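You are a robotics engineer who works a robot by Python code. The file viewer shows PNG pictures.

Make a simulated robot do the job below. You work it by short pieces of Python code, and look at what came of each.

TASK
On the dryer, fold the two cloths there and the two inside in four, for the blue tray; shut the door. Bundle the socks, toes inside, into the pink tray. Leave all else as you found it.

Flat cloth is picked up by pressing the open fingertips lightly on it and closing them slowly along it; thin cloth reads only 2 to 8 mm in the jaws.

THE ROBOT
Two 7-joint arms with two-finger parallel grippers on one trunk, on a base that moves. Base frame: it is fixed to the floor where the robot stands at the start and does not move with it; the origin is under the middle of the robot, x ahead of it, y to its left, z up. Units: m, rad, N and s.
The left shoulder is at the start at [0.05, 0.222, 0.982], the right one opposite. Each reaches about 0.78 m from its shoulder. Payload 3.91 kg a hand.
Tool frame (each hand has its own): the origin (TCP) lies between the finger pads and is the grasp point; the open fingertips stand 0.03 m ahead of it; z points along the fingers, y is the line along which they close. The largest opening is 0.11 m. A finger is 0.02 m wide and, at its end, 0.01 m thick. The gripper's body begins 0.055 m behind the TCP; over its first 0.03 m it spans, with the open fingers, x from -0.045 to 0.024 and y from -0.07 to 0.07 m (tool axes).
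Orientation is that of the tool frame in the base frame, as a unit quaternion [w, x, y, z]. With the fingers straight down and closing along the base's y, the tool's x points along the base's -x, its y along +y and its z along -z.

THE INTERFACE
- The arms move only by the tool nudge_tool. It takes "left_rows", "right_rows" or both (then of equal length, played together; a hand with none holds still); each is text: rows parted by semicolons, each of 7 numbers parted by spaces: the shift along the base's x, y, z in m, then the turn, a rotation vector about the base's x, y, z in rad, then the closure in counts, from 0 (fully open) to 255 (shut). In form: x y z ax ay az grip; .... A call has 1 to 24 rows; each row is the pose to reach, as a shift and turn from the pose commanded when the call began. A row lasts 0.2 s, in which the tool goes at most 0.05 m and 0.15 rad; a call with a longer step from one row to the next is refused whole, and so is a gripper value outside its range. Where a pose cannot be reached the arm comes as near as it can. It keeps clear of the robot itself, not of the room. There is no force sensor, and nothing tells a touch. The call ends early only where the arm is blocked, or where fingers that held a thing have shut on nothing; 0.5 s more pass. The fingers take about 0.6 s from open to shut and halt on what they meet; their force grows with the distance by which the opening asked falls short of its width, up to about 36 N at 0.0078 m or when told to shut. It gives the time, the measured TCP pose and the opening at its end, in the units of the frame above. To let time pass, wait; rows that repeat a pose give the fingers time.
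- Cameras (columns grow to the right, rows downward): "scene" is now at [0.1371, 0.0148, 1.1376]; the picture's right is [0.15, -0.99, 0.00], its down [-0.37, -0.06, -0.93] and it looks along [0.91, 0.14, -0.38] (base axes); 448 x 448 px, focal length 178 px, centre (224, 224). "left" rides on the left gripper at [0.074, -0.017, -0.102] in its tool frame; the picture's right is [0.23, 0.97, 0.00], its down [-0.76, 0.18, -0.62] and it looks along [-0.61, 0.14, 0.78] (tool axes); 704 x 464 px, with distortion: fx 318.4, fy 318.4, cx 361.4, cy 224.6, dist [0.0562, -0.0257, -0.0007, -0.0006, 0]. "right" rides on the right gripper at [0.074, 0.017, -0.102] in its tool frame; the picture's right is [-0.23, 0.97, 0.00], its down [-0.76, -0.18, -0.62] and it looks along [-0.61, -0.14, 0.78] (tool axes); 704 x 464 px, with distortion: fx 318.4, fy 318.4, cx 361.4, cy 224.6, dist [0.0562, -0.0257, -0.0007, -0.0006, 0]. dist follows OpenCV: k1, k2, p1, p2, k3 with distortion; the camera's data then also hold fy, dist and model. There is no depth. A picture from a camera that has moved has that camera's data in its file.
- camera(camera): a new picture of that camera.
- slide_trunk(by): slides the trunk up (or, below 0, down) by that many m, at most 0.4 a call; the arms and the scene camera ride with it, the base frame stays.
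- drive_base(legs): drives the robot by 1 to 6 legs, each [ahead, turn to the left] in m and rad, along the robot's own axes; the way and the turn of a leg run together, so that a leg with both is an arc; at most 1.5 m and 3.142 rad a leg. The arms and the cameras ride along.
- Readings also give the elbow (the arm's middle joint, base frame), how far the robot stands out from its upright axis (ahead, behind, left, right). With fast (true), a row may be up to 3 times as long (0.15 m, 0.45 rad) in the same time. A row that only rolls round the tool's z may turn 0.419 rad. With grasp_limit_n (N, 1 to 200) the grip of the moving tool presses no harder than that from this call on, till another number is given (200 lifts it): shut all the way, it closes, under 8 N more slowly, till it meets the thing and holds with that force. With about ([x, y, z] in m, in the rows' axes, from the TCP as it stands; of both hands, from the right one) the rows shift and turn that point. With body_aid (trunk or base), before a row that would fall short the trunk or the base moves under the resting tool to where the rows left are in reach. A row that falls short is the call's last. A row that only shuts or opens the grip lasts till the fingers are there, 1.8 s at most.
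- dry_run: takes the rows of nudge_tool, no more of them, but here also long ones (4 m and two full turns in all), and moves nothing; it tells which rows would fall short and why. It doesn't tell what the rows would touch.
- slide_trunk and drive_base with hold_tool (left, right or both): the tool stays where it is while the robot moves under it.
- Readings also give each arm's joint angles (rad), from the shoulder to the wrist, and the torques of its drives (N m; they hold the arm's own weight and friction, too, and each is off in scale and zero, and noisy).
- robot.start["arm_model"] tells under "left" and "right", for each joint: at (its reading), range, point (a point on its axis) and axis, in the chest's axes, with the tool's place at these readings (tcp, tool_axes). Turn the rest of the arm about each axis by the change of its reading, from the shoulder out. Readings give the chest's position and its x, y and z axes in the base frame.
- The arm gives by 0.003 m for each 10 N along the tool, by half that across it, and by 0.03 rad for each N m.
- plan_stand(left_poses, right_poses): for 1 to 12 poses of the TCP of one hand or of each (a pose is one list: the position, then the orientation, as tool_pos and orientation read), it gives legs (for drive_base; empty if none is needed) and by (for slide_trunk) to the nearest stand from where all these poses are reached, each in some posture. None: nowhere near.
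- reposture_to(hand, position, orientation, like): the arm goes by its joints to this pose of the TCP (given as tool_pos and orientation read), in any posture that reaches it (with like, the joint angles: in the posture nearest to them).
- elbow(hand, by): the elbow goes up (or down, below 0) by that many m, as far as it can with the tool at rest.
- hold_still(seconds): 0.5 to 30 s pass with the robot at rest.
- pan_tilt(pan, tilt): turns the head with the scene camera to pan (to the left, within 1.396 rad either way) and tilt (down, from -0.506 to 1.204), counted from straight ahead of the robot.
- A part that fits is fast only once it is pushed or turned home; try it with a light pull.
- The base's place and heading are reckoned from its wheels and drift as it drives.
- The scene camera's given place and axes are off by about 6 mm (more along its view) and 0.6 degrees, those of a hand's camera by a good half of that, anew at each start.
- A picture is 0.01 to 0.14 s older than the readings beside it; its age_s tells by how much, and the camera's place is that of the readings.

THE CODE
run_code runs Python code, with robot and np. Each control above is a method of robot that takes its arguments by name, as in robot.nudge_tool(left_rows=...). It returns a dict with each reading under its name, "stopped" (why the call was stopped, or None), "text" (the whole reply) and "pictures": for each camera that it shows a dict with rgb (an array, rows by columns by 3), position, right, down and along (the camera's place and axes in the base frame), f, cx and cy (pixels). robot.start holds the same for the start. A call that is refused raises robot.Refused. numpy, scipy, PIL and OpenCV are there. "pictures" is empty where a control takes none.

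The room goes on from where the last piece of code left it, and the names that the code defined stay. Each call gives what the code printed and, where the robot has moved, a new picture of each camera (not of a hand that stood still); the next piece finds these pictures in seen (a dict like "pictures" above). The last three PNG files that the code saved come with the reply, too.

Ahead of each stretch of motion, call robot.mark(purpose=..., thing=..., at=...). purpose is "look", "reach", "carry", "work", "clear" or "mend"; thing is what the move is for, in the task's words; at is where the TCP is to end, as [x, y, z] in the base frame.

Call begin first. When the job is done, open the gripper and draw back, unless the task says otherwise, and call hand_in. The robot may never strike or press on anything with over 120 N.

Request:
begin()

```text
The code runs in /workdir/runs/start0.
clock: 0.0
left_tool_pos: [0.5341, 0.1729, 0.7184]
left_orientation: [0.0, 0.0, 1.0, 0.0]
left_width: 0.1099
left_joint angles: [1.098, 0.45, -1.011, 1.288, 1.063, -1.751, 0.67]
left_joint torques: [14.32, -0.25, 4.74, 2.81, -0.17, -0.17, -0.11]
left_elbow: [0.3, 0.336, 0.866]
right_tool_pos: [0.4968, -0.2814, 0.6766]
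right_orientation: [0.0, 0.001, 1.0, 0.001]
right_width: 0.1099
right_joint angles: [0.916, 0.744, -0.934, 1.447, -2.053, 1.653, -2.611]
right_joint torques: [8.36, 3.44, 4.45, 3.9, -0.01, -0.04, 0.13]
right_elbow: [0.24, -0.412, 0.852]
trunk travel left (down, up): [-0.224, 0.258]
robot x, y, heading: [-0.0026, -0.0012, 0.001]
stands out: [0.58, 0.29, 0.41, 0.48]
chest position: [-0.0, 0.0, 0.9824]
chest axes: [[1.0, 0.0, 0.0], [0.0, 1.0, 0.0], [0.0, 0.0, 1.0]]
head pan, tilt: [0.152, 0.389]
at 0 s; pictures: scene, right, left
```

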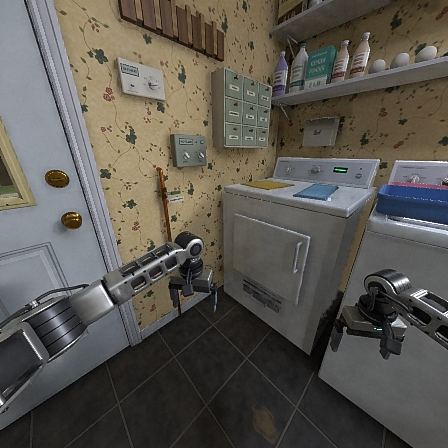

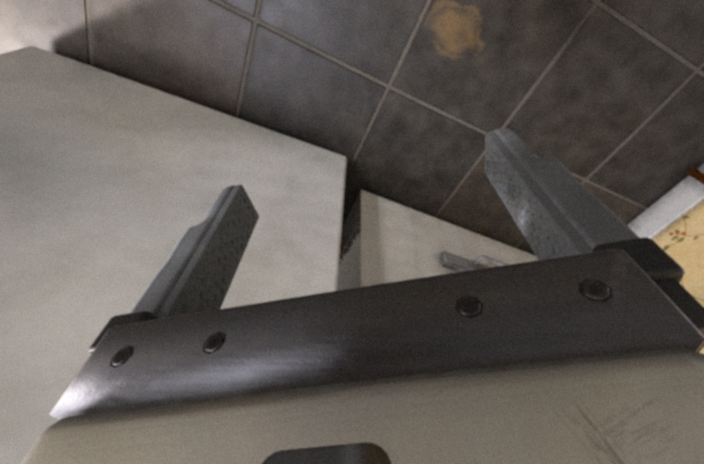

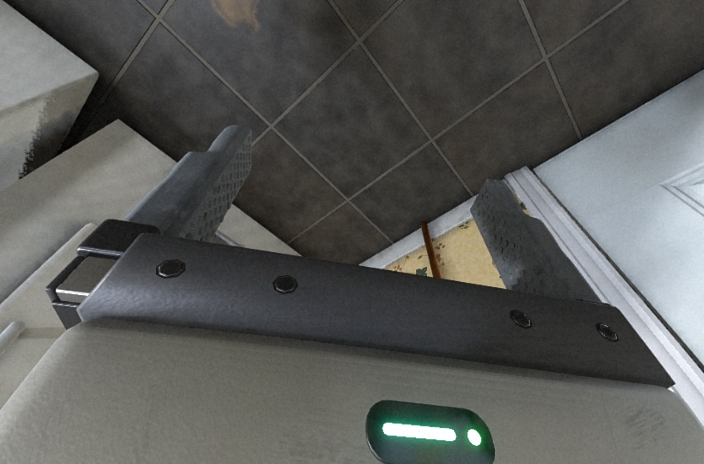

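```python
import numpy as np, cv2, json
from PIL import Image
s=robot.start
print(s.keys())
for k,v in s.items():
    if k not in ('pictures','text'): print(k, v)
for k,p in s['pictures'].items():
    print(k,{a:b for a,b in p.items() if a!='rgb'})
im=Image.fromarray(s['pictures']['scene']['rgb'])
im.resize((1344,1344),Image.LANCZOS).save('a.png')
im.crop((210,130,448,368)).resize((1190,1190),Image.LANCZOS).save('b.png')
```

```text
dict_keys(['stopped', 'text', 'clock', 'left_tool_pos', 'left_orientation', 'left_width', 'left_joint angles', 'left_joint torques', 'left_elbow', 'right_tool_pos', 'right_orientation', 'right_width', 'right_joint angles', 'right_joint torques', 'right_elbow', 'trunk travel left (down, up)', 'robot x, y, heading', 'stands out', 'chest position', 'chest axes', 'head pan, tilt', 'pictures', 'arm_model'])
stopped None
clock 0.0
left_tool_pos [0.5341, 0.1729, 0.7184]
left_orientation [0.0, 0.0, 1.0, 0.0]
left_width 0.1099
left_joint angles [1.098, 0.45, -1.011, 1.288, 1.063, -1.751, 0.67]
left_joint torques [14.32, -0.25, 4.74, 2.81, -0.17, -0.17, -0.11]
left_elbow [0.3, 0.336, 0.866]
right_tool_pos [0.4968, -0.2814, 0.6766]
right_orientation [0.0, 0.001, 1.0, 0.001]
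right_width 0.1099
right_joint angles [0.916, 0.744, -0.934, 1.447, -2.053, 1.653, -2.611]
right_joint torques [8.36, 3.44, 4.45, 3.9, -0.01, -0.04, 0.13]
right_elbow [0.24, -0.412, 0.852]
trunk travel left (down, up) [-0.224, 0.258]
robot x, y, heading [-0.0026, -0.0012, 0.001]
stands out [0.58, 0.29, 0.41, 0.48]
chest position [-0.0, 0.0, 0.9824]
chest axes [[1.0, 0.0, 0.0], [0.0, 1.0, 0.0], [0.0, 0.0, 1.0]]
head pan, tilt [0.152, 0.389]
arm_model {'left': {'at': [1.09764, 0.44995, -1.00985, 1.28875, 1.06238, -1.75144, 0.67073], 'range': [[-1.15192, 2.96706], [-0.40143, 2.56563], [-2.56563, 2.56563], [0.03491, 2.51327], [-2.86234, 2.86234], [-2.00713, 2.00713], [-3.00197, 3.00197]], 'point': [[0.05, 0.1578, 0.0], [0.05, 0.2222, 0.0], [0.1216, 0.2611, -0.0366], [0.2999, 0.3364, -0.116], [0.3832, 0.2927, -0.1091], [0.5341, 0.1729, -0.074], [0.5341, 0.1729, -0.129]], 'axis': [[0.0, -1.0, 0.0], [0.4557, 0.0, 0.8901], [-0.8015, -0.4349, 0.4104], [-0.18, -0.479, -0.8592], [-0.7708, 0.6114, -0.1793], [-0.6215, -0.7834, 0.0004], [0.0005, 0.0002, 1.0]], 'slides': [False, False, False, False, False, False, False], 'tcp': [0.5341, 0.1729, -0.264], 'tool_axes': [[-1.0, -0.0001, 0.0005], [-0.0001, 1.0, -0.0002], [-0.0005, -0.0002, -1.0]]}, 'right': {'at': [0.91595, 0.74386, -0.93427, 1.4474, -2.05181, 1.65335, -2.61014], 'range': [[-1.15192, 2.96706], [-0.40143, 2.56563], [-2.56563, 2.56563], [0.03491, 2.51327], [-2.86234, 2.86234], [-2.00713, 2.00713], [-3.00197, 3.00197]], 'point': [[0.05, -0.1578, 0.0], [0.05, -0.2222, 0.0], [0.1021, -0.2827, -0.04], [0.2396, -0.4119, -0.1306], [0.3284, -0.3804, -0.1321], [0.4968, -0.2817, -0.1158], [0.4968, -0.2816, -0.1708]], 'axis': [[0.0, -1.0, 0.0], [-0.6091, 0.0, -0.7931], [0.5836, -0.6771, -0.4482], [0.1706, -0.4374, 0.883], [0.8597, 0.5039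, 0.0835], [-0.5058, 0.8627, 0.0011], [0.0003, 0.0014, -1.0]], 'slides': [False, False, False, False, False, False, False], 'tcp': [0.4968, -0.2814, -0.3058], 'tool_axes': [[-1.0, 0.0011, -0.0003], [0.0011, 1.0, 0.0014], [0.0003, 0.0014, -1.0]]}}
scene {'position': array([0.1371, 0.0148, 1.1376]), 'right': array([ 0.1511, -0.9885,  0.    ]), 'down': array([-0.3749, -0.0573, -0.9253]), 'along': array([ 0.9147,  0.1399, -0.3793]), 'f': 177.9, 'cx': 224.0, 'cy': 224.0, 'age_s': 0.032}
right {'position': array([ 0.4228, -0.2645,  0.7785]), 'right': array([2.274e-01, 9.738e-01, 1.000e-04]), 'down': array([ 0.7612, -0.1778,  0.6236]), 'along': array([ 0.6073, -0.1417, -0.7818]), 'f': 318.4, 'cx': 361.4, 'cy': 224.6, 'fy': 318.4, 'dist': array([ 0.0562, -0.0257, -0.0007, -0.0006,  0.    ]), 'model': 'radial', 'age_s': 0.042}
left {'position': array([0.4603, 0.1556, 0.8198]), 'right': array([-0.2281,  0.9736, -0.0015]), 'down': array([0.7615, 0.1794, 0.6229]), 'along': array([ 0.6067,  0.141 , -0.7823]), 'f': 318.4, 'cx': 361.4, 'cy': 224.6, 'fy': 318.4, 'dist': array([ 0.0562, -0.0257, -0.0007, -0.0006,  0.    ]), 'model': 'radial', 'age_s': 0.026}
at 0 s; pictures: a.png, b.png
```

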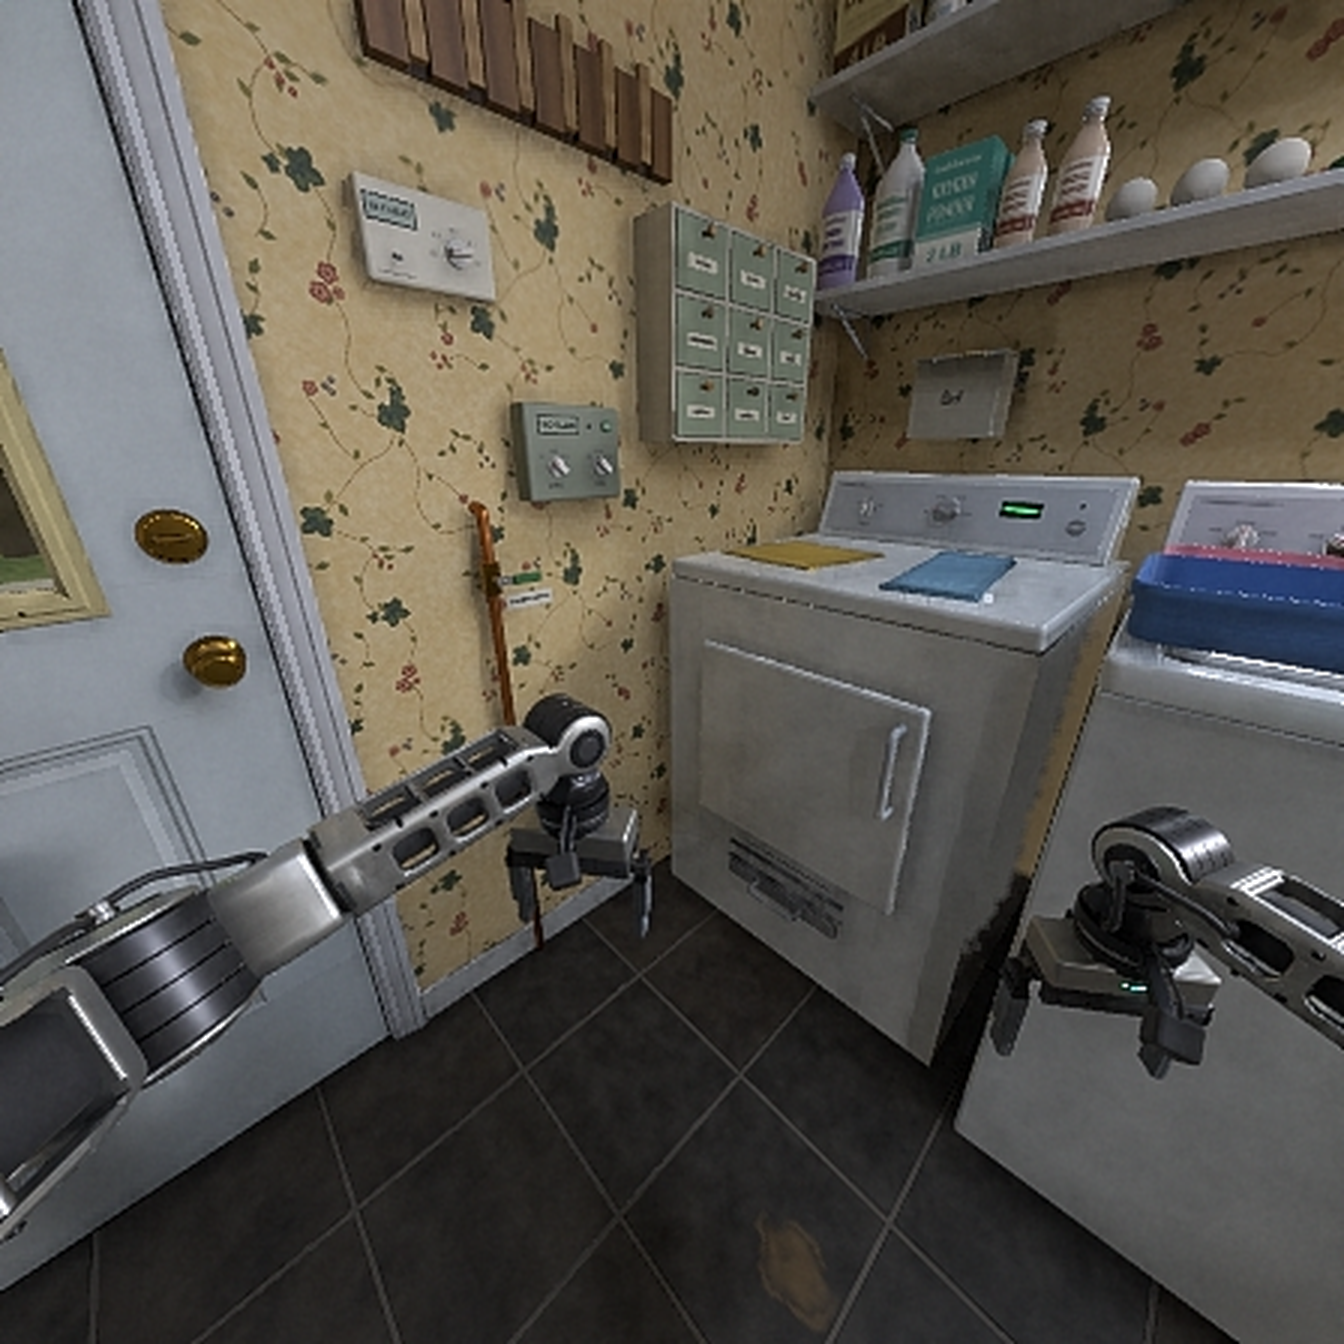

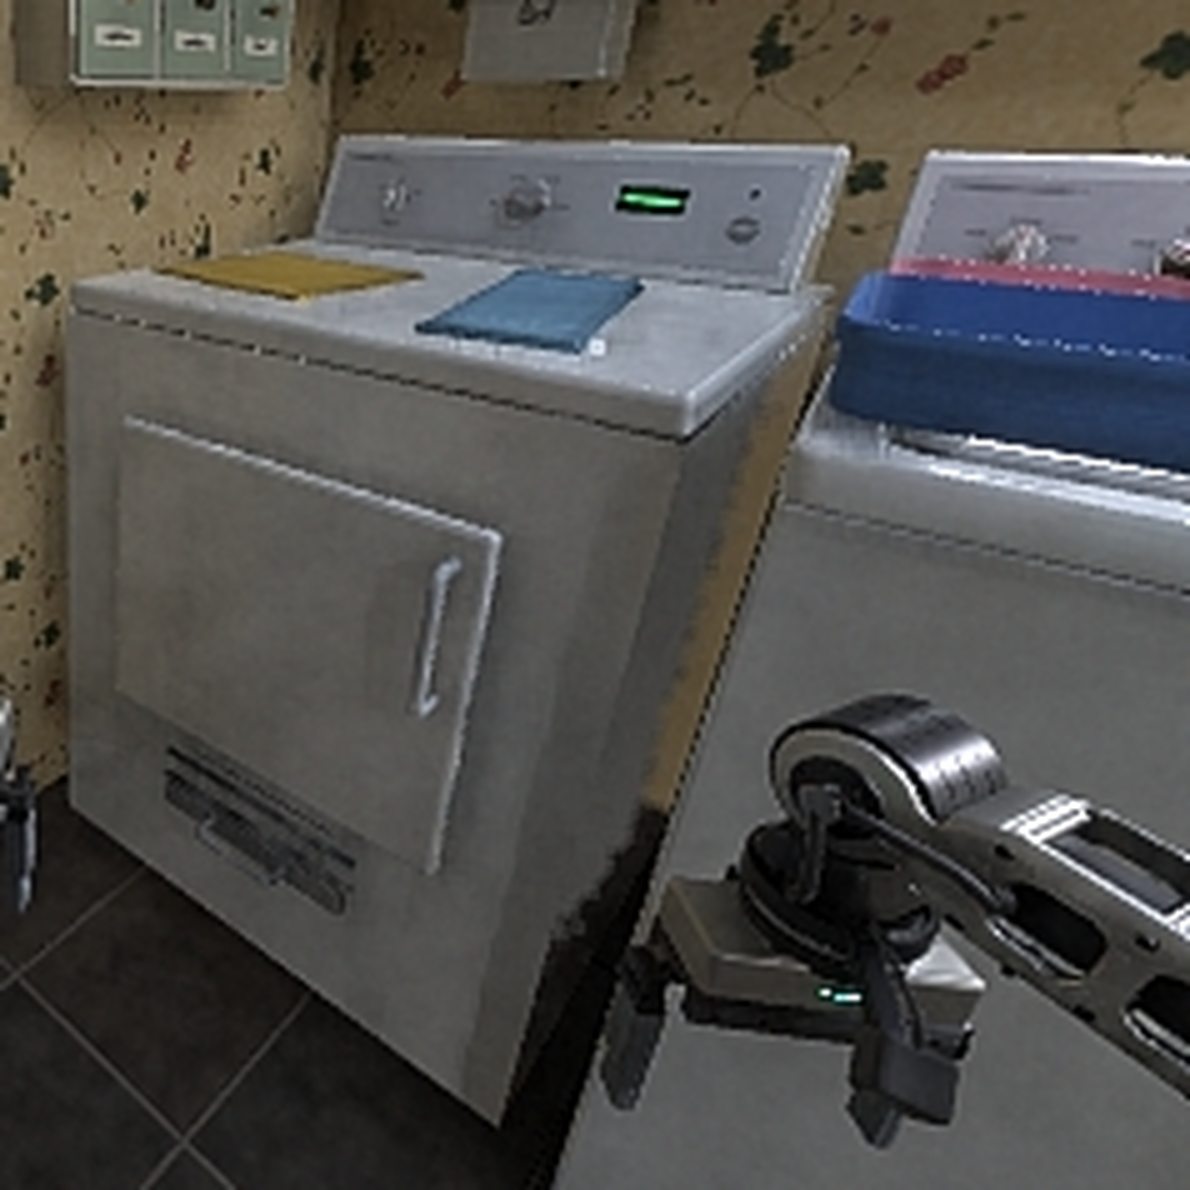

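```python
from scipy.spatial.transform import Rotation as Rot
np.set_printoptions(precision=4,suppress=True,linewidth=150)
def ray(p,u,v):
    if 'dist' in p and p['dist'] is not None:
        K=np.array([[p['f'],0,p['cx']],[0,p.get('fy',p['f']),p['cy']],[0,0,1.]])
        x,y=cv2.undistortPoints(np.array([[[u,v]]],float),K,np.array(p['dist'],float))[0,0]
    else:
        x=(u-p['cx'])/p['f']; y=(v-p['cy'])/p['f']
    d=np.array(p['along'])+x*np.array(p['right'])+y*np.array(p['down'])
    return np.array(p['position'],float),d/np.linalg.norm(d)
def onz(p,u,v,z):
    o,d=ray(p,u,v); return o+d*(z-o[2])/d[2]
def onplane(p,u,v,P,n):
    o,d=ray(p,u,v); return o+d*np.dot(np.array(P)-o,n)/np.dot(d,n)
def proj(p,X):
    X=np.atleast_2d(X)-np.array(p['position'])
    c=np.stack([X@np.array(p['right']),X@np.array(p['down']),X@np.array(p['along'])],1)
    if 'dist' in p and p['dist'] is not None:
        K=np.array([[p['f'],0,p['cx']],[0,p.get('fy',p['f']),p['cy']],[0,0,1.]])
        return cv2.projectPoints(c,np.zeros(3),np.zeros(3),K,np.array(p['dist'],float))[0][:,0]
    return np.stack([p['cx']+p['f']*c[:,0]/c[:,2],p['cy']+p['f']*c[:,1]/c[:,2]],1)
def tri(obs):
    A=np.zeros((3,3));b=np.zeros(3)
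    rs=[ray(*o) for o in obs]
    for o,d in rs:
        M=np.eye(3)-np.outer(d,d);A+=M;b+=M@o
    X=np.linalg.solve(A,b)
    return X,[float(np.linalg.norm(np.cross(X-o,d))) for o,d in rs]
S0=s['pictures']['scene']
A=onz(S0,671/3,874/3,0);B=onz(S0,930/3,1066/3,0);C=onz(S0,955/3,1129/3,0);D=onz(S0,1258/3,1343/3,0)
print(A,B,np.linalg.norm(A-B),C,D)
e=(A-B)/np.linalg.norm(A-B); n=np.array([e[1],-e[0],0]); print('left dir',e,'into',n,np.degrees(np.arctan2(n[1],n[0])))
e2=(C-D)/np.linalg.norm(C-D);print(e2)
for nm,(u,v) in dict(tl=(672,562),tr=(1043,632),doorTL=(706,641),doorTR=(928,711),doorBR=(892,914),doorBL=(700,806),hT=(900,730),hB=(884,815)).items():
    X=onplane(S0,u/3,v/3,A,n);print(nm,X,(X-B)@e)
for nm,(u,v) in dict(w1=(425,1020),w2=(660,880),w3=(0,1290),w4=(390,1037)).items():
    X=onz(S0,u/3,v/3,0);print(nm,X,(X-B)@n,(X-B)@e)
print('robot',(-B)@n,(-B)@e)
```

```text
[1.3418 0.202  0.    ] [ 0.8984 -0.3924  0.    ] 0.7415394815932239 [ 0.7913 -0.4059  0.    ] [ 0.5864 -0.7355  0.    ]
left dir [0.5979 0.8016 0.    ] into [ 0.8016 -0.5979  0.    ] -36.71855043083437
[0.528  0.8492 0.    ]
tl [1.3392 0.1987 0.9091] 0.7373304231901707
tr [ 0.9052 -0.3832  0.9104] 0.011418394505729932
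doorTL [1.274  0.1112 0.7464] 0.6282832691229385
doorTR [ 0.9803 -0.2825  0.745 ] 0.13702307335093655
doorBR [ 0.9748 -0.2899  0.3083] 0.1278007444053724
doorBL [1.2777 0.1162 0.2955] 0.6344695545701462
hT [ 1.0034 -0.2516  0.6947] 0.1756071767460266
hB [ 1.0039 -0.251   0.5158] 0.17636509701188272
w1 [0.8321 0.6631 0.    ] -0.6842380076419761 0.806424734429155
w2 [1.3136 0.2297 0.    ] -0.03917035468373935 0.7468814650843713
w3 [0.3648 1.0485 0.    ] -1.2892167813429771 0.8358907456668796
w4 [0.7873 0.7151 0.    ] -0.7511965647504876 0.8212677585461926
robot -0.9547421735226038 -0.22262036516223263
at 0 s; pictures: none, as the robot has not moved
```

```python
robot.mark(purpose="look",thing="dryer top, trays and socks",at=[0.497,-0.281,0.927])
r=robot.slide_trunk(by=0.25); print(r['text'])
r=robot.pan_tilt(pan=-0.6,tilt=0.5); print(r['text'])
S1=robot.camera(camera='scene')['pictures']['scene']
Image.fromarray(S1['rgb']).resize((1344,1344),Image.LANCZOS).save('a.png')
```

```text
clock: 3.7
left_tool_pos: [0.5343, 0.173, 0.9675]
left_orientation: [-0.001, 0.0, 1.0, 0.0]
left_width: 0.1099
left_joint angles: [1.096, 0.449, -1.009, 1.286, 1.059, -1.751, 0.668]
left_joint torques: [14.97, 0.07, 4.98, 3.13, -0.07, -0.24, -0.05]
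left_elbow: [0.3, 0.336, 1.116]
right_tool_pos: [0.497, -0.2814, 0.9259]
right_orientation: [0.0, 0.0, 1.0, 0.001]
right_width: 0.1099
right_joint angles: [0.913, 0.742, -0.93, 1.445, -2.054, 1.653, -2.613]
right_joint torques: [8.66, 4.02, 4.59, 4.36, 0.03, 0.07, 0.17]
right_elbow: [0.24, -0.411, 1.101]
trunk travel left (down, up): [-0.474, 0.008]
robot x, y, heading: [-0.0026, -0.0012, 0.001]
stands out: [0.58, 0.29, 0.41, 0.48]
chest position: [-0.0, -0.0, 1.2325]
chest axes: [[1.0, 0.0, 0.0], [0.0, 1.0, 0.0], [0.0, 0.0, 1.0]]
head pan, tilt: [0.152, 0.389]
clock: 5.2
left_tool_pos: [0.5343, 0.1731, 0.9681]
left_orientation: [0.0, 0.0, 1.0, 0.0]
left_width: 0.1099
left_joint angles: [1.096, 0.449, -1.009, 1.286, 1.061, -1.751, 0.668]
left_joint torques: [15.21, 0.32, 4.66, 3.03, -0.13, -0.1, -0.11]
left_elbow: [0.3, 0.336, 1.116]
right_tool_pos: [0.497, -0.2817, 0.9265]
right_orientation: [0.0, 0.001, 1.0, 0.001]
right_width: 0.1099
right_joint angles: [0.915, 0.742, -0.93, 1.445, -2.054, 1.655, -2.613]
right_joint torques: [8.44, 3.4, 4.49, 3.95, -0.01, -0.04, 0.14]
right_elbow: [0.239, -0.412, 1.101]
trunk travel left (down, up): [-0.474, 0.008]
robot x, y, heading: [-0.0026, -0.0012, 0.001]
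stands out: [0.58, 0.29, 0.41, 0.48]
chest position: [-0.0, -0.0, 1.2325]
chest axes: [[1.0, 0.0, 0.0], [0.0, 1.0, 0.0], [0.0, 0.0, 1.0]]
head pan, tilt: [-0.599, 0.499]
at 5 s; pictures: scene, right, left, a.png
```

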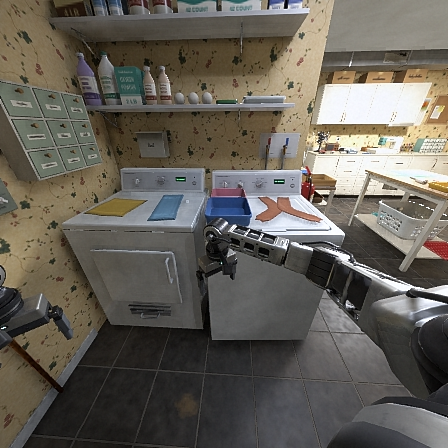

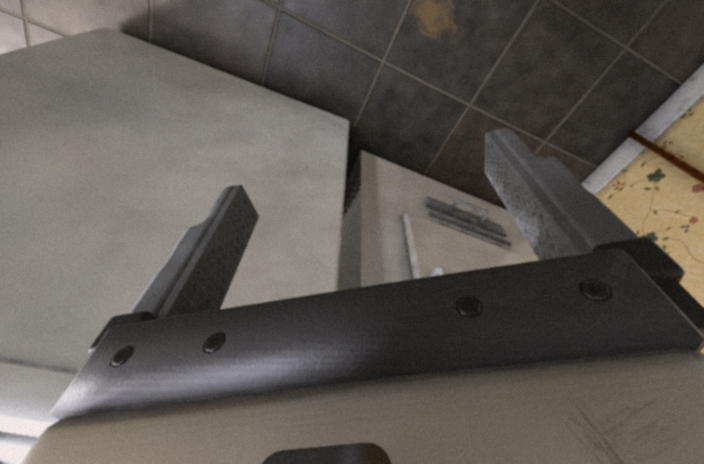

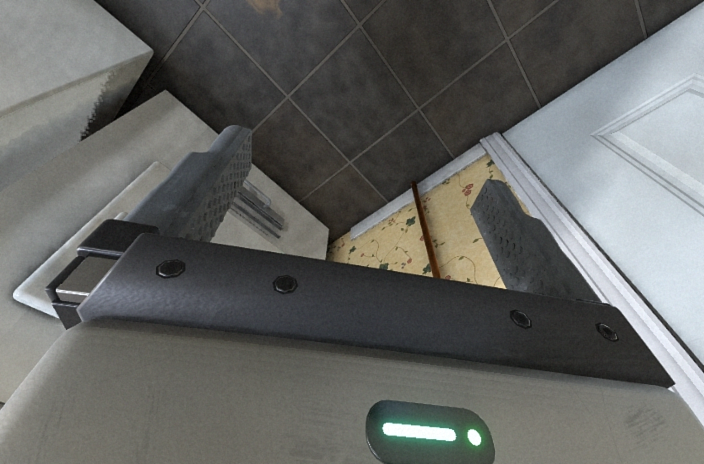

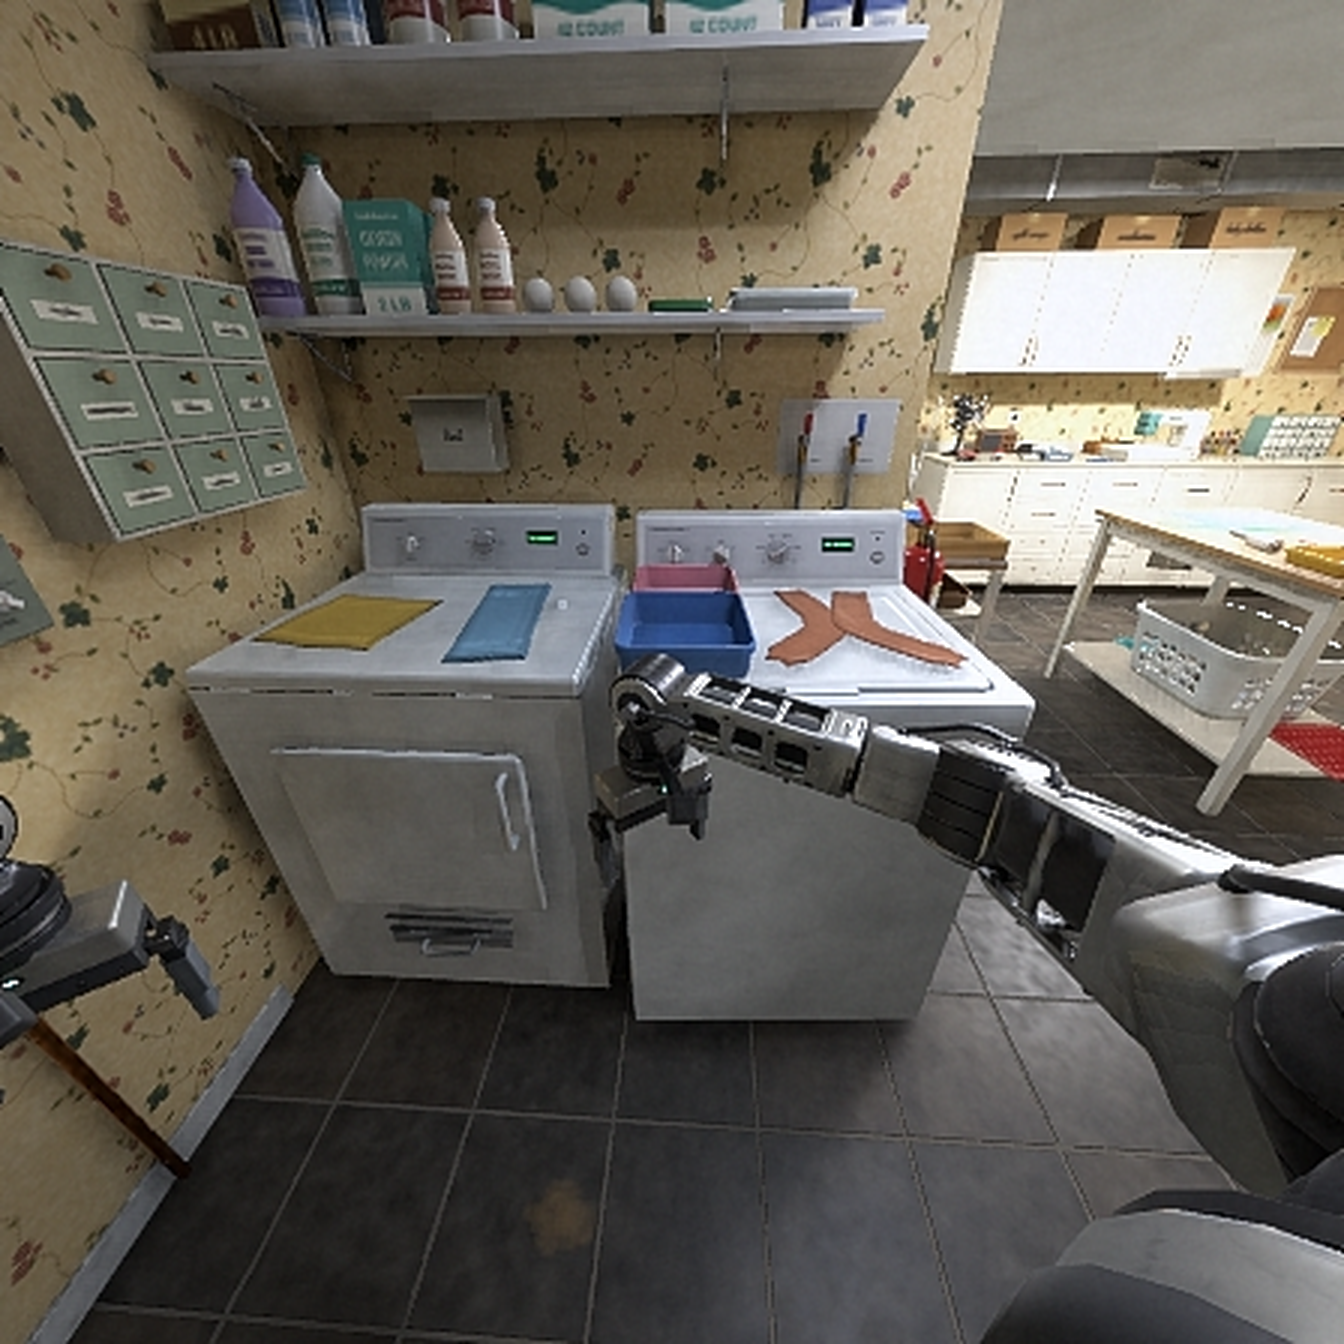

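```python
def snap(cam,n=4):
    ps=[robot.camera(camera=cam)['pictures'][cam] for i in range(n)]
    p=dict(ps[-1]); p['rgb']=np.mean([q['rgb'].astype(float) for q in ps],0).round().astype(np.uint8); return p
def crop(p,box,sc,fn,grid=None):
    im=Image.fromarray(p['rgb']).crop(box).resize((int((box[2]-box[0])*sc),int((box[3]-box[1])*sc)),Image.LANCZOS); im.save(fn); return im
S1=snap('scene')
crop(S1,(50,155,220,250),8,'a.png');crop(S1,(190,155,360,250),8,'b.png')
A=onz(S1,332/3,974/3,0);B=onz(S1,609/3,986/3,0);C=onz(S1,636/3,1019/3,0);D=onz(S1,917/3,1019/3,0)
print(A,B,np.linalg.norm(A-B),C,D,np.linalg.norm(C-D))
e=(A-B)/np.linalg.norm(A-B); n=np.array([e[1],-e[0],0]); print('left dir',e,'into',n,np.degrees(np.arctan2(n[1],n[0])))
e2=(C-D)/np.linalg.norm(C-D);print(e2,np.degrees(np.arctan2(-e2[0],e2[1])))
# floor tile lines
for a,b in [((230,1097),(1200,1155)),((620,1030),(585,1340)),((752,1022),(768,1340)),((510,988),(400,1340))]:
    P=onz(S1,a[0]/3,a[1]/3,0);Q=onz(S1,b[0]/3,b[1]/3,0);d=Q-P;print(np.degrees(np.arctan2(d[1],d[0])))
```

```text
[1.3349 0.2051 0.    ] [ 0.8936 -0.3849  0.    ] 0.7368039786340684 [ 0.784  -0.4007  0.    ] [ 0.3945 -0.9713  0.    ] 0.690931709697337
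left dir [0.599  0.8007 0.    ] into [ 0.8007 -0.599   0.    ] -36.80117609516597
[ 0.5638  0.8259 -0.    ] -34.31936928488023
-127.12266169019131
143.6800932088772
141.18860059819582
143.08147936270606
at 5 s; pictures: a.png, b.png
```

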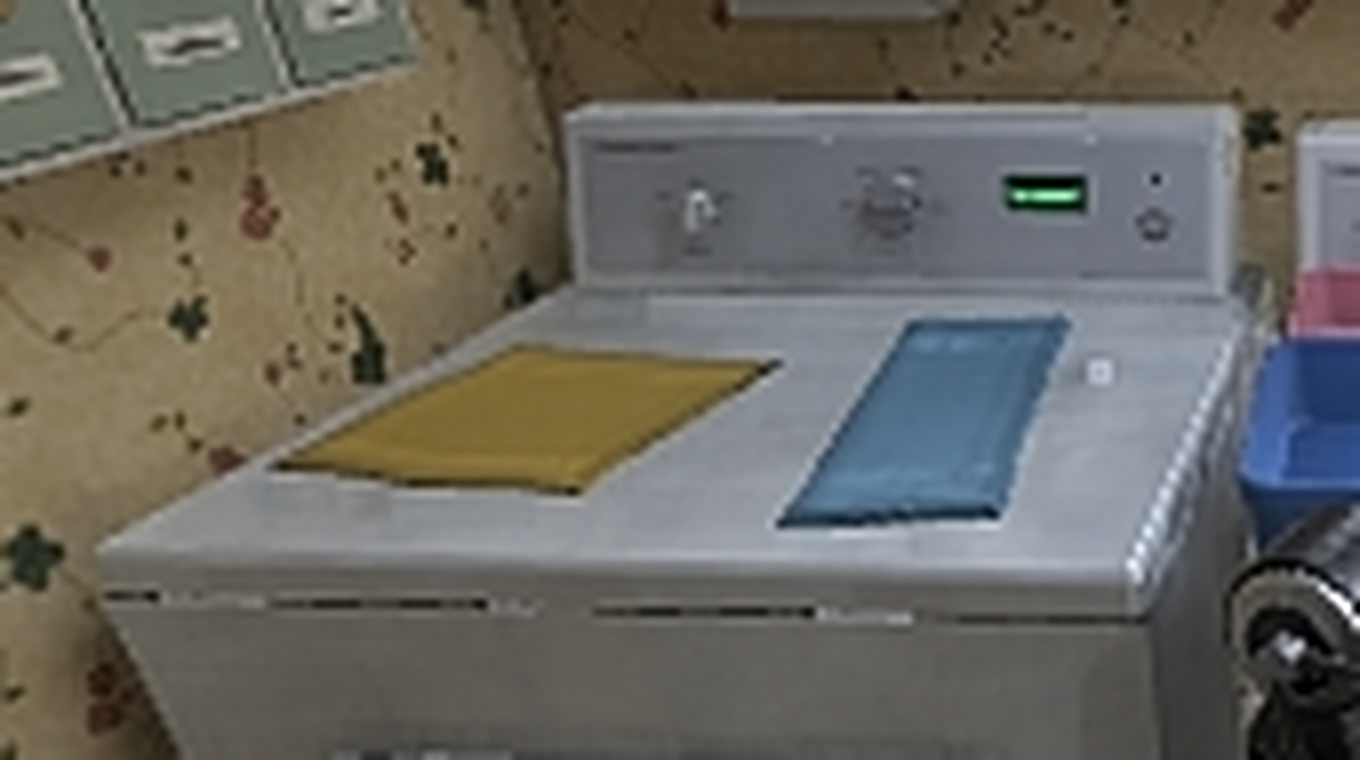

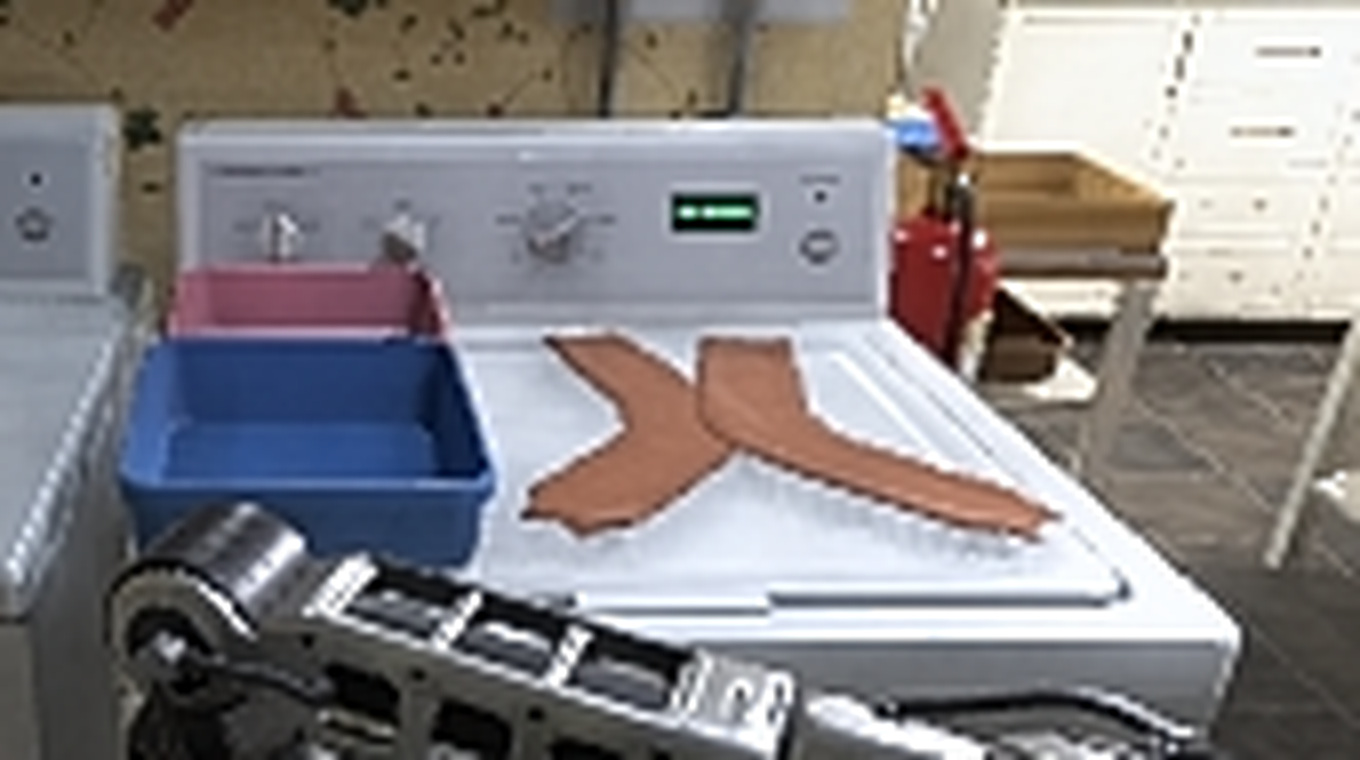

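```python
TH=np.radians(-36.8); O=np.array([0.895,-0.388,0])
RW=Rot.from_euler('z',TH).as_matrix()
def W2B(x): return O+np.asarray(x,float)@RW.T
def B2W(x): return (np.asarray(x,float)-O)@RW
def ortho(p,z,xr,yr,ppm=1500,fn='o.png',step=0.05,marks=None):
    # picture up = +x' (into), left = +y'
    H=int((xr[1]-xr[0])*ppm);Wd=int((yr[1]-yr[0])*ppm)
    xs=xr[1]-(np.arange(H)+.5)/ppm; ys=yr[1]-(np.arange(Wd)+.5)/ppm
    X,Y=np.meshgrid(xs,ys,indexing='ij')
    P=W2B(np.stack([X,Y,np.full_like(X,z)],-1).reshape(-1,3))-np.array(p['position'])
    cz=P@np.array(p['along']);x=P@np.array(p['right'])/cz;y=P@np.array(p['down'])/cz
    bad=cz<=0.01
    if p.get('dist') is not None:
        k1,k2,p1,p2,k3=p['dist'];r2=x*x+y*y;f=1+k1*r2+k2*r2**2+k3*r2**3
        bad|=r2>2.6
        x,y=x*f+2*p1*x*y+p2*(r2+2*x*x),y*f+p1*(r2+2*y*y)+2*p2*x*y
    u=(p['cx']+p['f']*x);v=(p['cy']+p['f']*y)
    if p.get('dist') is None: u=u-0.5;v=v-0.5
    u[bad]=-10
    im=cv2.remap(p['rgb'],u.reshape(H,Wd).astype(np.float32),v.reshape(H,Wd).astype(np.float32),cv2.INTER_CUBIC)
    raw=im.copy()
    if step:
        ov=im.copy()
        for gx in np.arange(np.ceil(xr[0]/step)*step,xr[1],step):
            r_=int((xr[1]-gx)*ppm);cv2.line(ov,(0,r_),(Wd,r_),(0,255,0),1);cv2.putText(im,'%.2f'%gx,(2,r_-2),0,0.45,(255,0,0),1);cv2.putText(ov,'%.2f'%gx,(2,r_-2),0,0.45,(255,0,0),1)
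        for gy in np.arange(np.ceil(yr[0]/step)*step,yr[1],step):
            c_=int((yr[1]-gy)*ppm);cv2.line(ov,(c_,0),(c_,H),(0,255,0),1);cv2.putText(im,'%.2f'%gy,(c_+2,12),0,0.45,(255,0,0),1);cv2.putText(ov,'%.2f'%gy,(c_+2,12),0,0.45,(255,0,0),1)
        im=cv2.addWeighted(im,0.7,ov,0.3,0)
    if marks is not None:
        for m in marks: cv2.circle(im,(int((yr[1]-m[1])*ppm),int((xr[1]-m[0])*ppm)),4,(255,0,255),-1)
    if fn: Image.fromarray(im).save(fn)
    return raw
ortho(S1,0.912,(-0.15,0.7),(-0.85,0.85),900,'a.png',0.1)
for nm,(u,v) in dict(tl=(189,672),tr=(577,682)).items(): print(nm,B2W(onplane(S1,u/3,v/3,O,RW[:,0])))
for nm,o in dict(cabBL=[(S0,673/3,441/3),(S1,118/3,541/3)],cabBR=[(S0,804/3,442/3),(S1,305/3,490/3)],cabTR=[(S0,816/3,256/3),(S1,247/3,286/3)],shelfL=[(S0,816/3,292/3),(S1,262/3,320/3)],hT=[(S0,900/3,730/3),(S1,501/3,778/3)],hB=[(S0,884/3,815/3),(S1,512/3,846/3)],conTR=[(S0,1138/3,479/3),(S1,613/3,506/3)]).items():
    X,er=tri(o);print(nm,B2W(X),er)
print(B2W([0,0,0]))
```

```text
tl [-0.      0.7256  0.9085]
tr [-0.      0.0082  0.9051]
cabBL [-0.0382  0.6913  1.1604] [0.0011370171019191965, 0.0011370171019190593]
cabBR [0.3681 0.6566 1.165 ] [0.006501330538305346, 0.006501330538305359]
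cabTR [0.3781 0.6624 1.5363] [0.0030254381377804477, 0.0030254381377803267]
shelfL [0.4449 0.6992 1.4877] [0.0016639394680312196, 0.0016639394680310945]
hT [-0.0547  0.1542  0.726 ] [0.001448341426730693, 0.0014483414267306867]
hB [-0.0832  0.1452  0.5805] [0.0019623879402423773, 0.0019623879402422047]
conTR [0.6132 0.0222 1.0893] [0.002030765525778362, 0.00203076552577826]
[-0.9491 -0.2254  0.    ]
at 5 s; pictures: a.png
```

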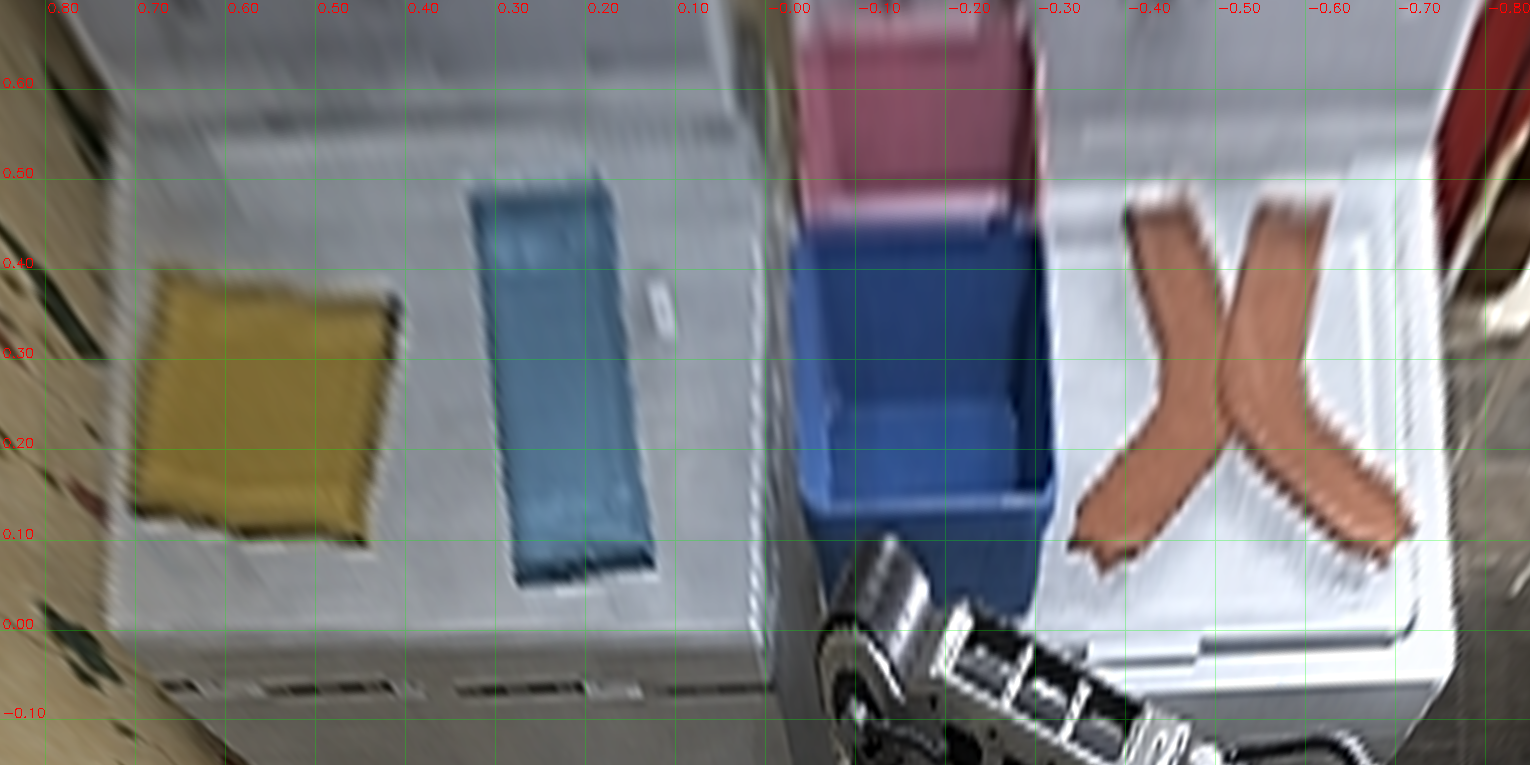

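```python
robot.mark(purpose="look",thing="floor before the dryer",at=[0.497,-0.281,0.927])
r=robot.pan_tilt(pan=0.0,tilt=0.85)
S2=snap('scene',2)
Image.fromarray(S2['rgb']).resize((1344,1344),Image.LANCZOS).save('a.png')
print({a:b for a,b in S2.items() if a!='rgb'})
print([m for m in dir(robot) if not m.startswith('_')])
```

```text
{'position': array([0.122 , 0.0001, 1.3454]), 'right': array([ 0.0006, -1.    ,  0.    ]), 'down': array([-0.7523, -0.0005, -0.6588]), 'along': array([ 0.6588,  0.0004, -0.7523]), 'f': 177.9, 'cx': 224.0, 'cy': 224.0, 'age_s': 0.021}
['Refused', 'start']
at 7 s; pictures: scene, a.png
```

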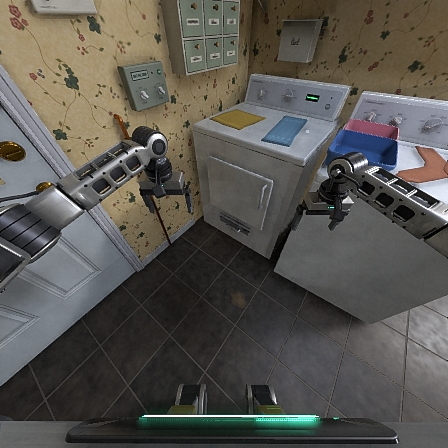

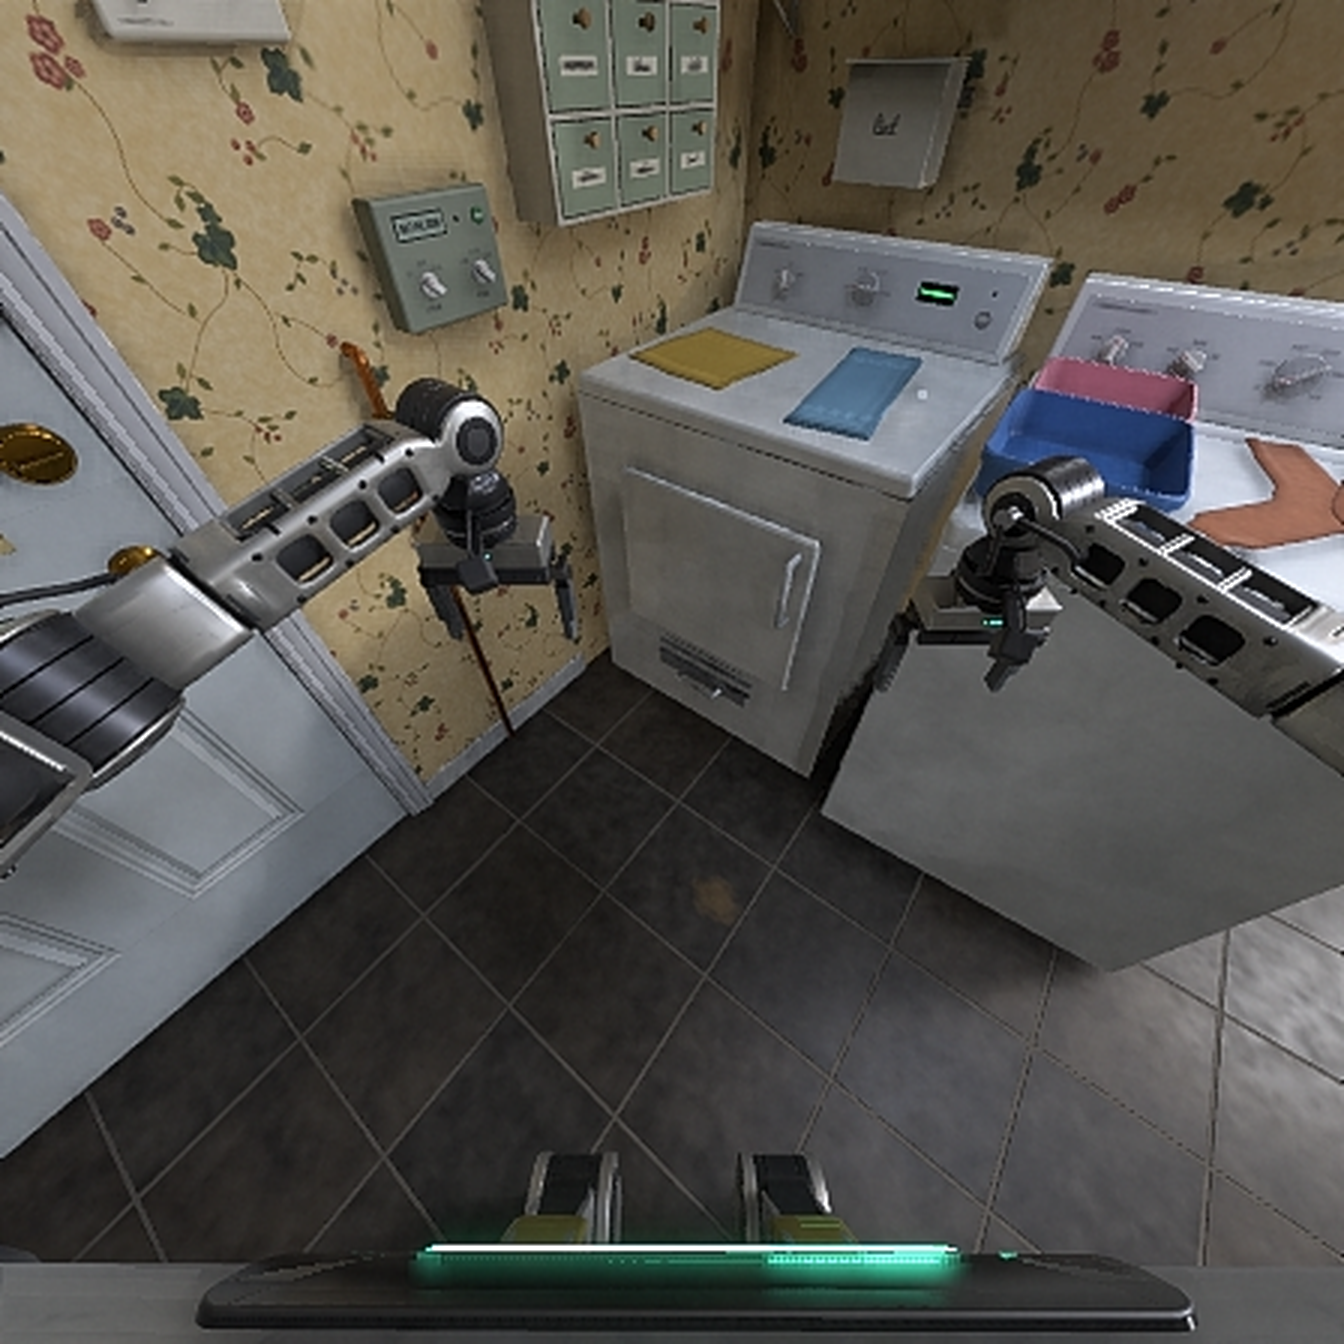

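```python
from scipy.optimize import least_squares
from scipy.spatial.transform import Slerp
AM=robot.start['arm_model']
def fk(h,q):
    m=AM[h];R=np.eye(3);t=np.zeros(3);pts=[]
    for i in range(7):
        a=np.array(m['axis'][i]);a=a/np.linalg.norm(a);p=np.array(m['point'][i])
        pts.append(R@p+t)
        Ri=Rot.from_rotvec(a*(q[i]-m['at'][i])).as_matrix()
        t=R@(p-Ri@p)+t;R=R@Ri
    return R@np.array(m['tcp'])+t,R@np.array(m['tool_axes']).T,np.array(pts)
def q2R(q): return Rot.from_quat([q[1],q[2],q[3],q[0]]).as_matrix()
def R2q(R):
    x,y,z,w=Rot.from_matrix(R).as_quat();return [float(w),float(x),float(y),float(z)]
ST=dict(r)
def upd(r):
    for k,v in r.items():
        if k!='pictures': ST[k]=v
    return r
def now():
    return upd(robot.camera(camera='scene'))
rr=robot.camera(camera='scene');print(rr.keys());print(rr['text'])
for h in ('left','right'):
    p,R,pts=fk(h,ST[h+'_joint angles']);print(p,np.linalg.norm(pts[3]-pts[1]),np.linalg.norm(pts[5]-pts[3]))
def ik(h,p,R,q0,elbow=None,w=0.02):
    lo,hi=np.array(AM[h]['range']).T
    def f(q):
        P,RR,pts=fk(h,q)
        e=[(P-p)*10,Rot.from_matrix(RR@R.T).as_rotvec()*2,(q-q0)*w]
        if elbow is not None: e.append((pts[3]-elbow)*0.3)
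        return np.concatenate(e)
    s_=least_squares(f,np.clip(q0,lo+.011,hi-.011),bounds=(lo+.01,hi-.01))
    P,RR,pts=fk(h,s_.x)
    return s_.x,np.linalg.norm(P-p),np.linalg.norm(Rot.from_matrix(RR@R.T).as_rotvec()),pts
R0=np.diag([-1.,1,-1])
def ori(yaw=0,tilt=0,side=0):
    # in a frame with x ahead: yaw left (deg), tilt = fingers pointing ahead, side = fingers pointing left
    return (Rot.from_euler('z',yaw,degrees=True)*Rot.from_euler('y',-tilt,degrees=True)*Rot.from_euler('x',side,degrees=True)).as_matrix()@R0
for h,sg in (('left',1),('right',-1)):
  for tl in (0,20,35):
    q,ep,er,pts=ik(h,np.array([0.42,sg*0.17,1.06-1.2325]),ori(0,tl),np.array(ST[h+'_joint angles']))
    print(h,tl,q.round(2),round(ep,4),round(er,3),pts[3])
P=onz(S2,575/3,1153/3,0.1);print(P,onz(S2,575/3,1153/3,0.5),onz(S2,830/3,1200/3,0.1))
```

```text
dict_keys(['stopped', 'text', 'taken', 'pictures'])
taken
[ 0.5342  0.1731 -0.265 ] 0.2982409304788492 0.28869688756781936
[ 0.4973 -0.2811 -0.3052] 0.29831294949728565 0.28865710479683887
left 0 [ 1.12  0.66 -0.93  1.9   1.32 -2.    1.07] 0.0 0.0 [ 0.2752  0.392  -0.097 ]
left 20 [ 0.99  0.73 -0.88  2.17  1.01 -1.89  1.1 ] 0.0 0.0 [ 0.2506  0.4097 -0.1164]
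left 35 [ 0.89  0.79 -0.89  2.34  0.72 -1.78  1.14] 0.0 0.0 [ 0.2288  0.4231 -0.1289]
right 0 [ 1.12  0.66 -0.93  1.9  -1.82  2.   -2.08] 0.0 0.0 [ 0.2753 -0.3919 -0.0971]
right 20 [ 0.97  0.72 -0.85  2.17 -2.15  1.9  -2.05] 0.0 0.0 [ 0.2504 -0.407  -0.1212]
right 35 [ 0.85  0.77 -0.85  2.34 -2.45  1.8  -2.03] 0.0 0.0 [ 0.2275 -0.4183 -0.138 ]
[0.1041 0.1682 0.1   ] [0.1099 0.1142 0.5   ] [ 0.0464 -0.2626  0.1   ]
at 7 s; pictures: none, as the robot has not moved
```

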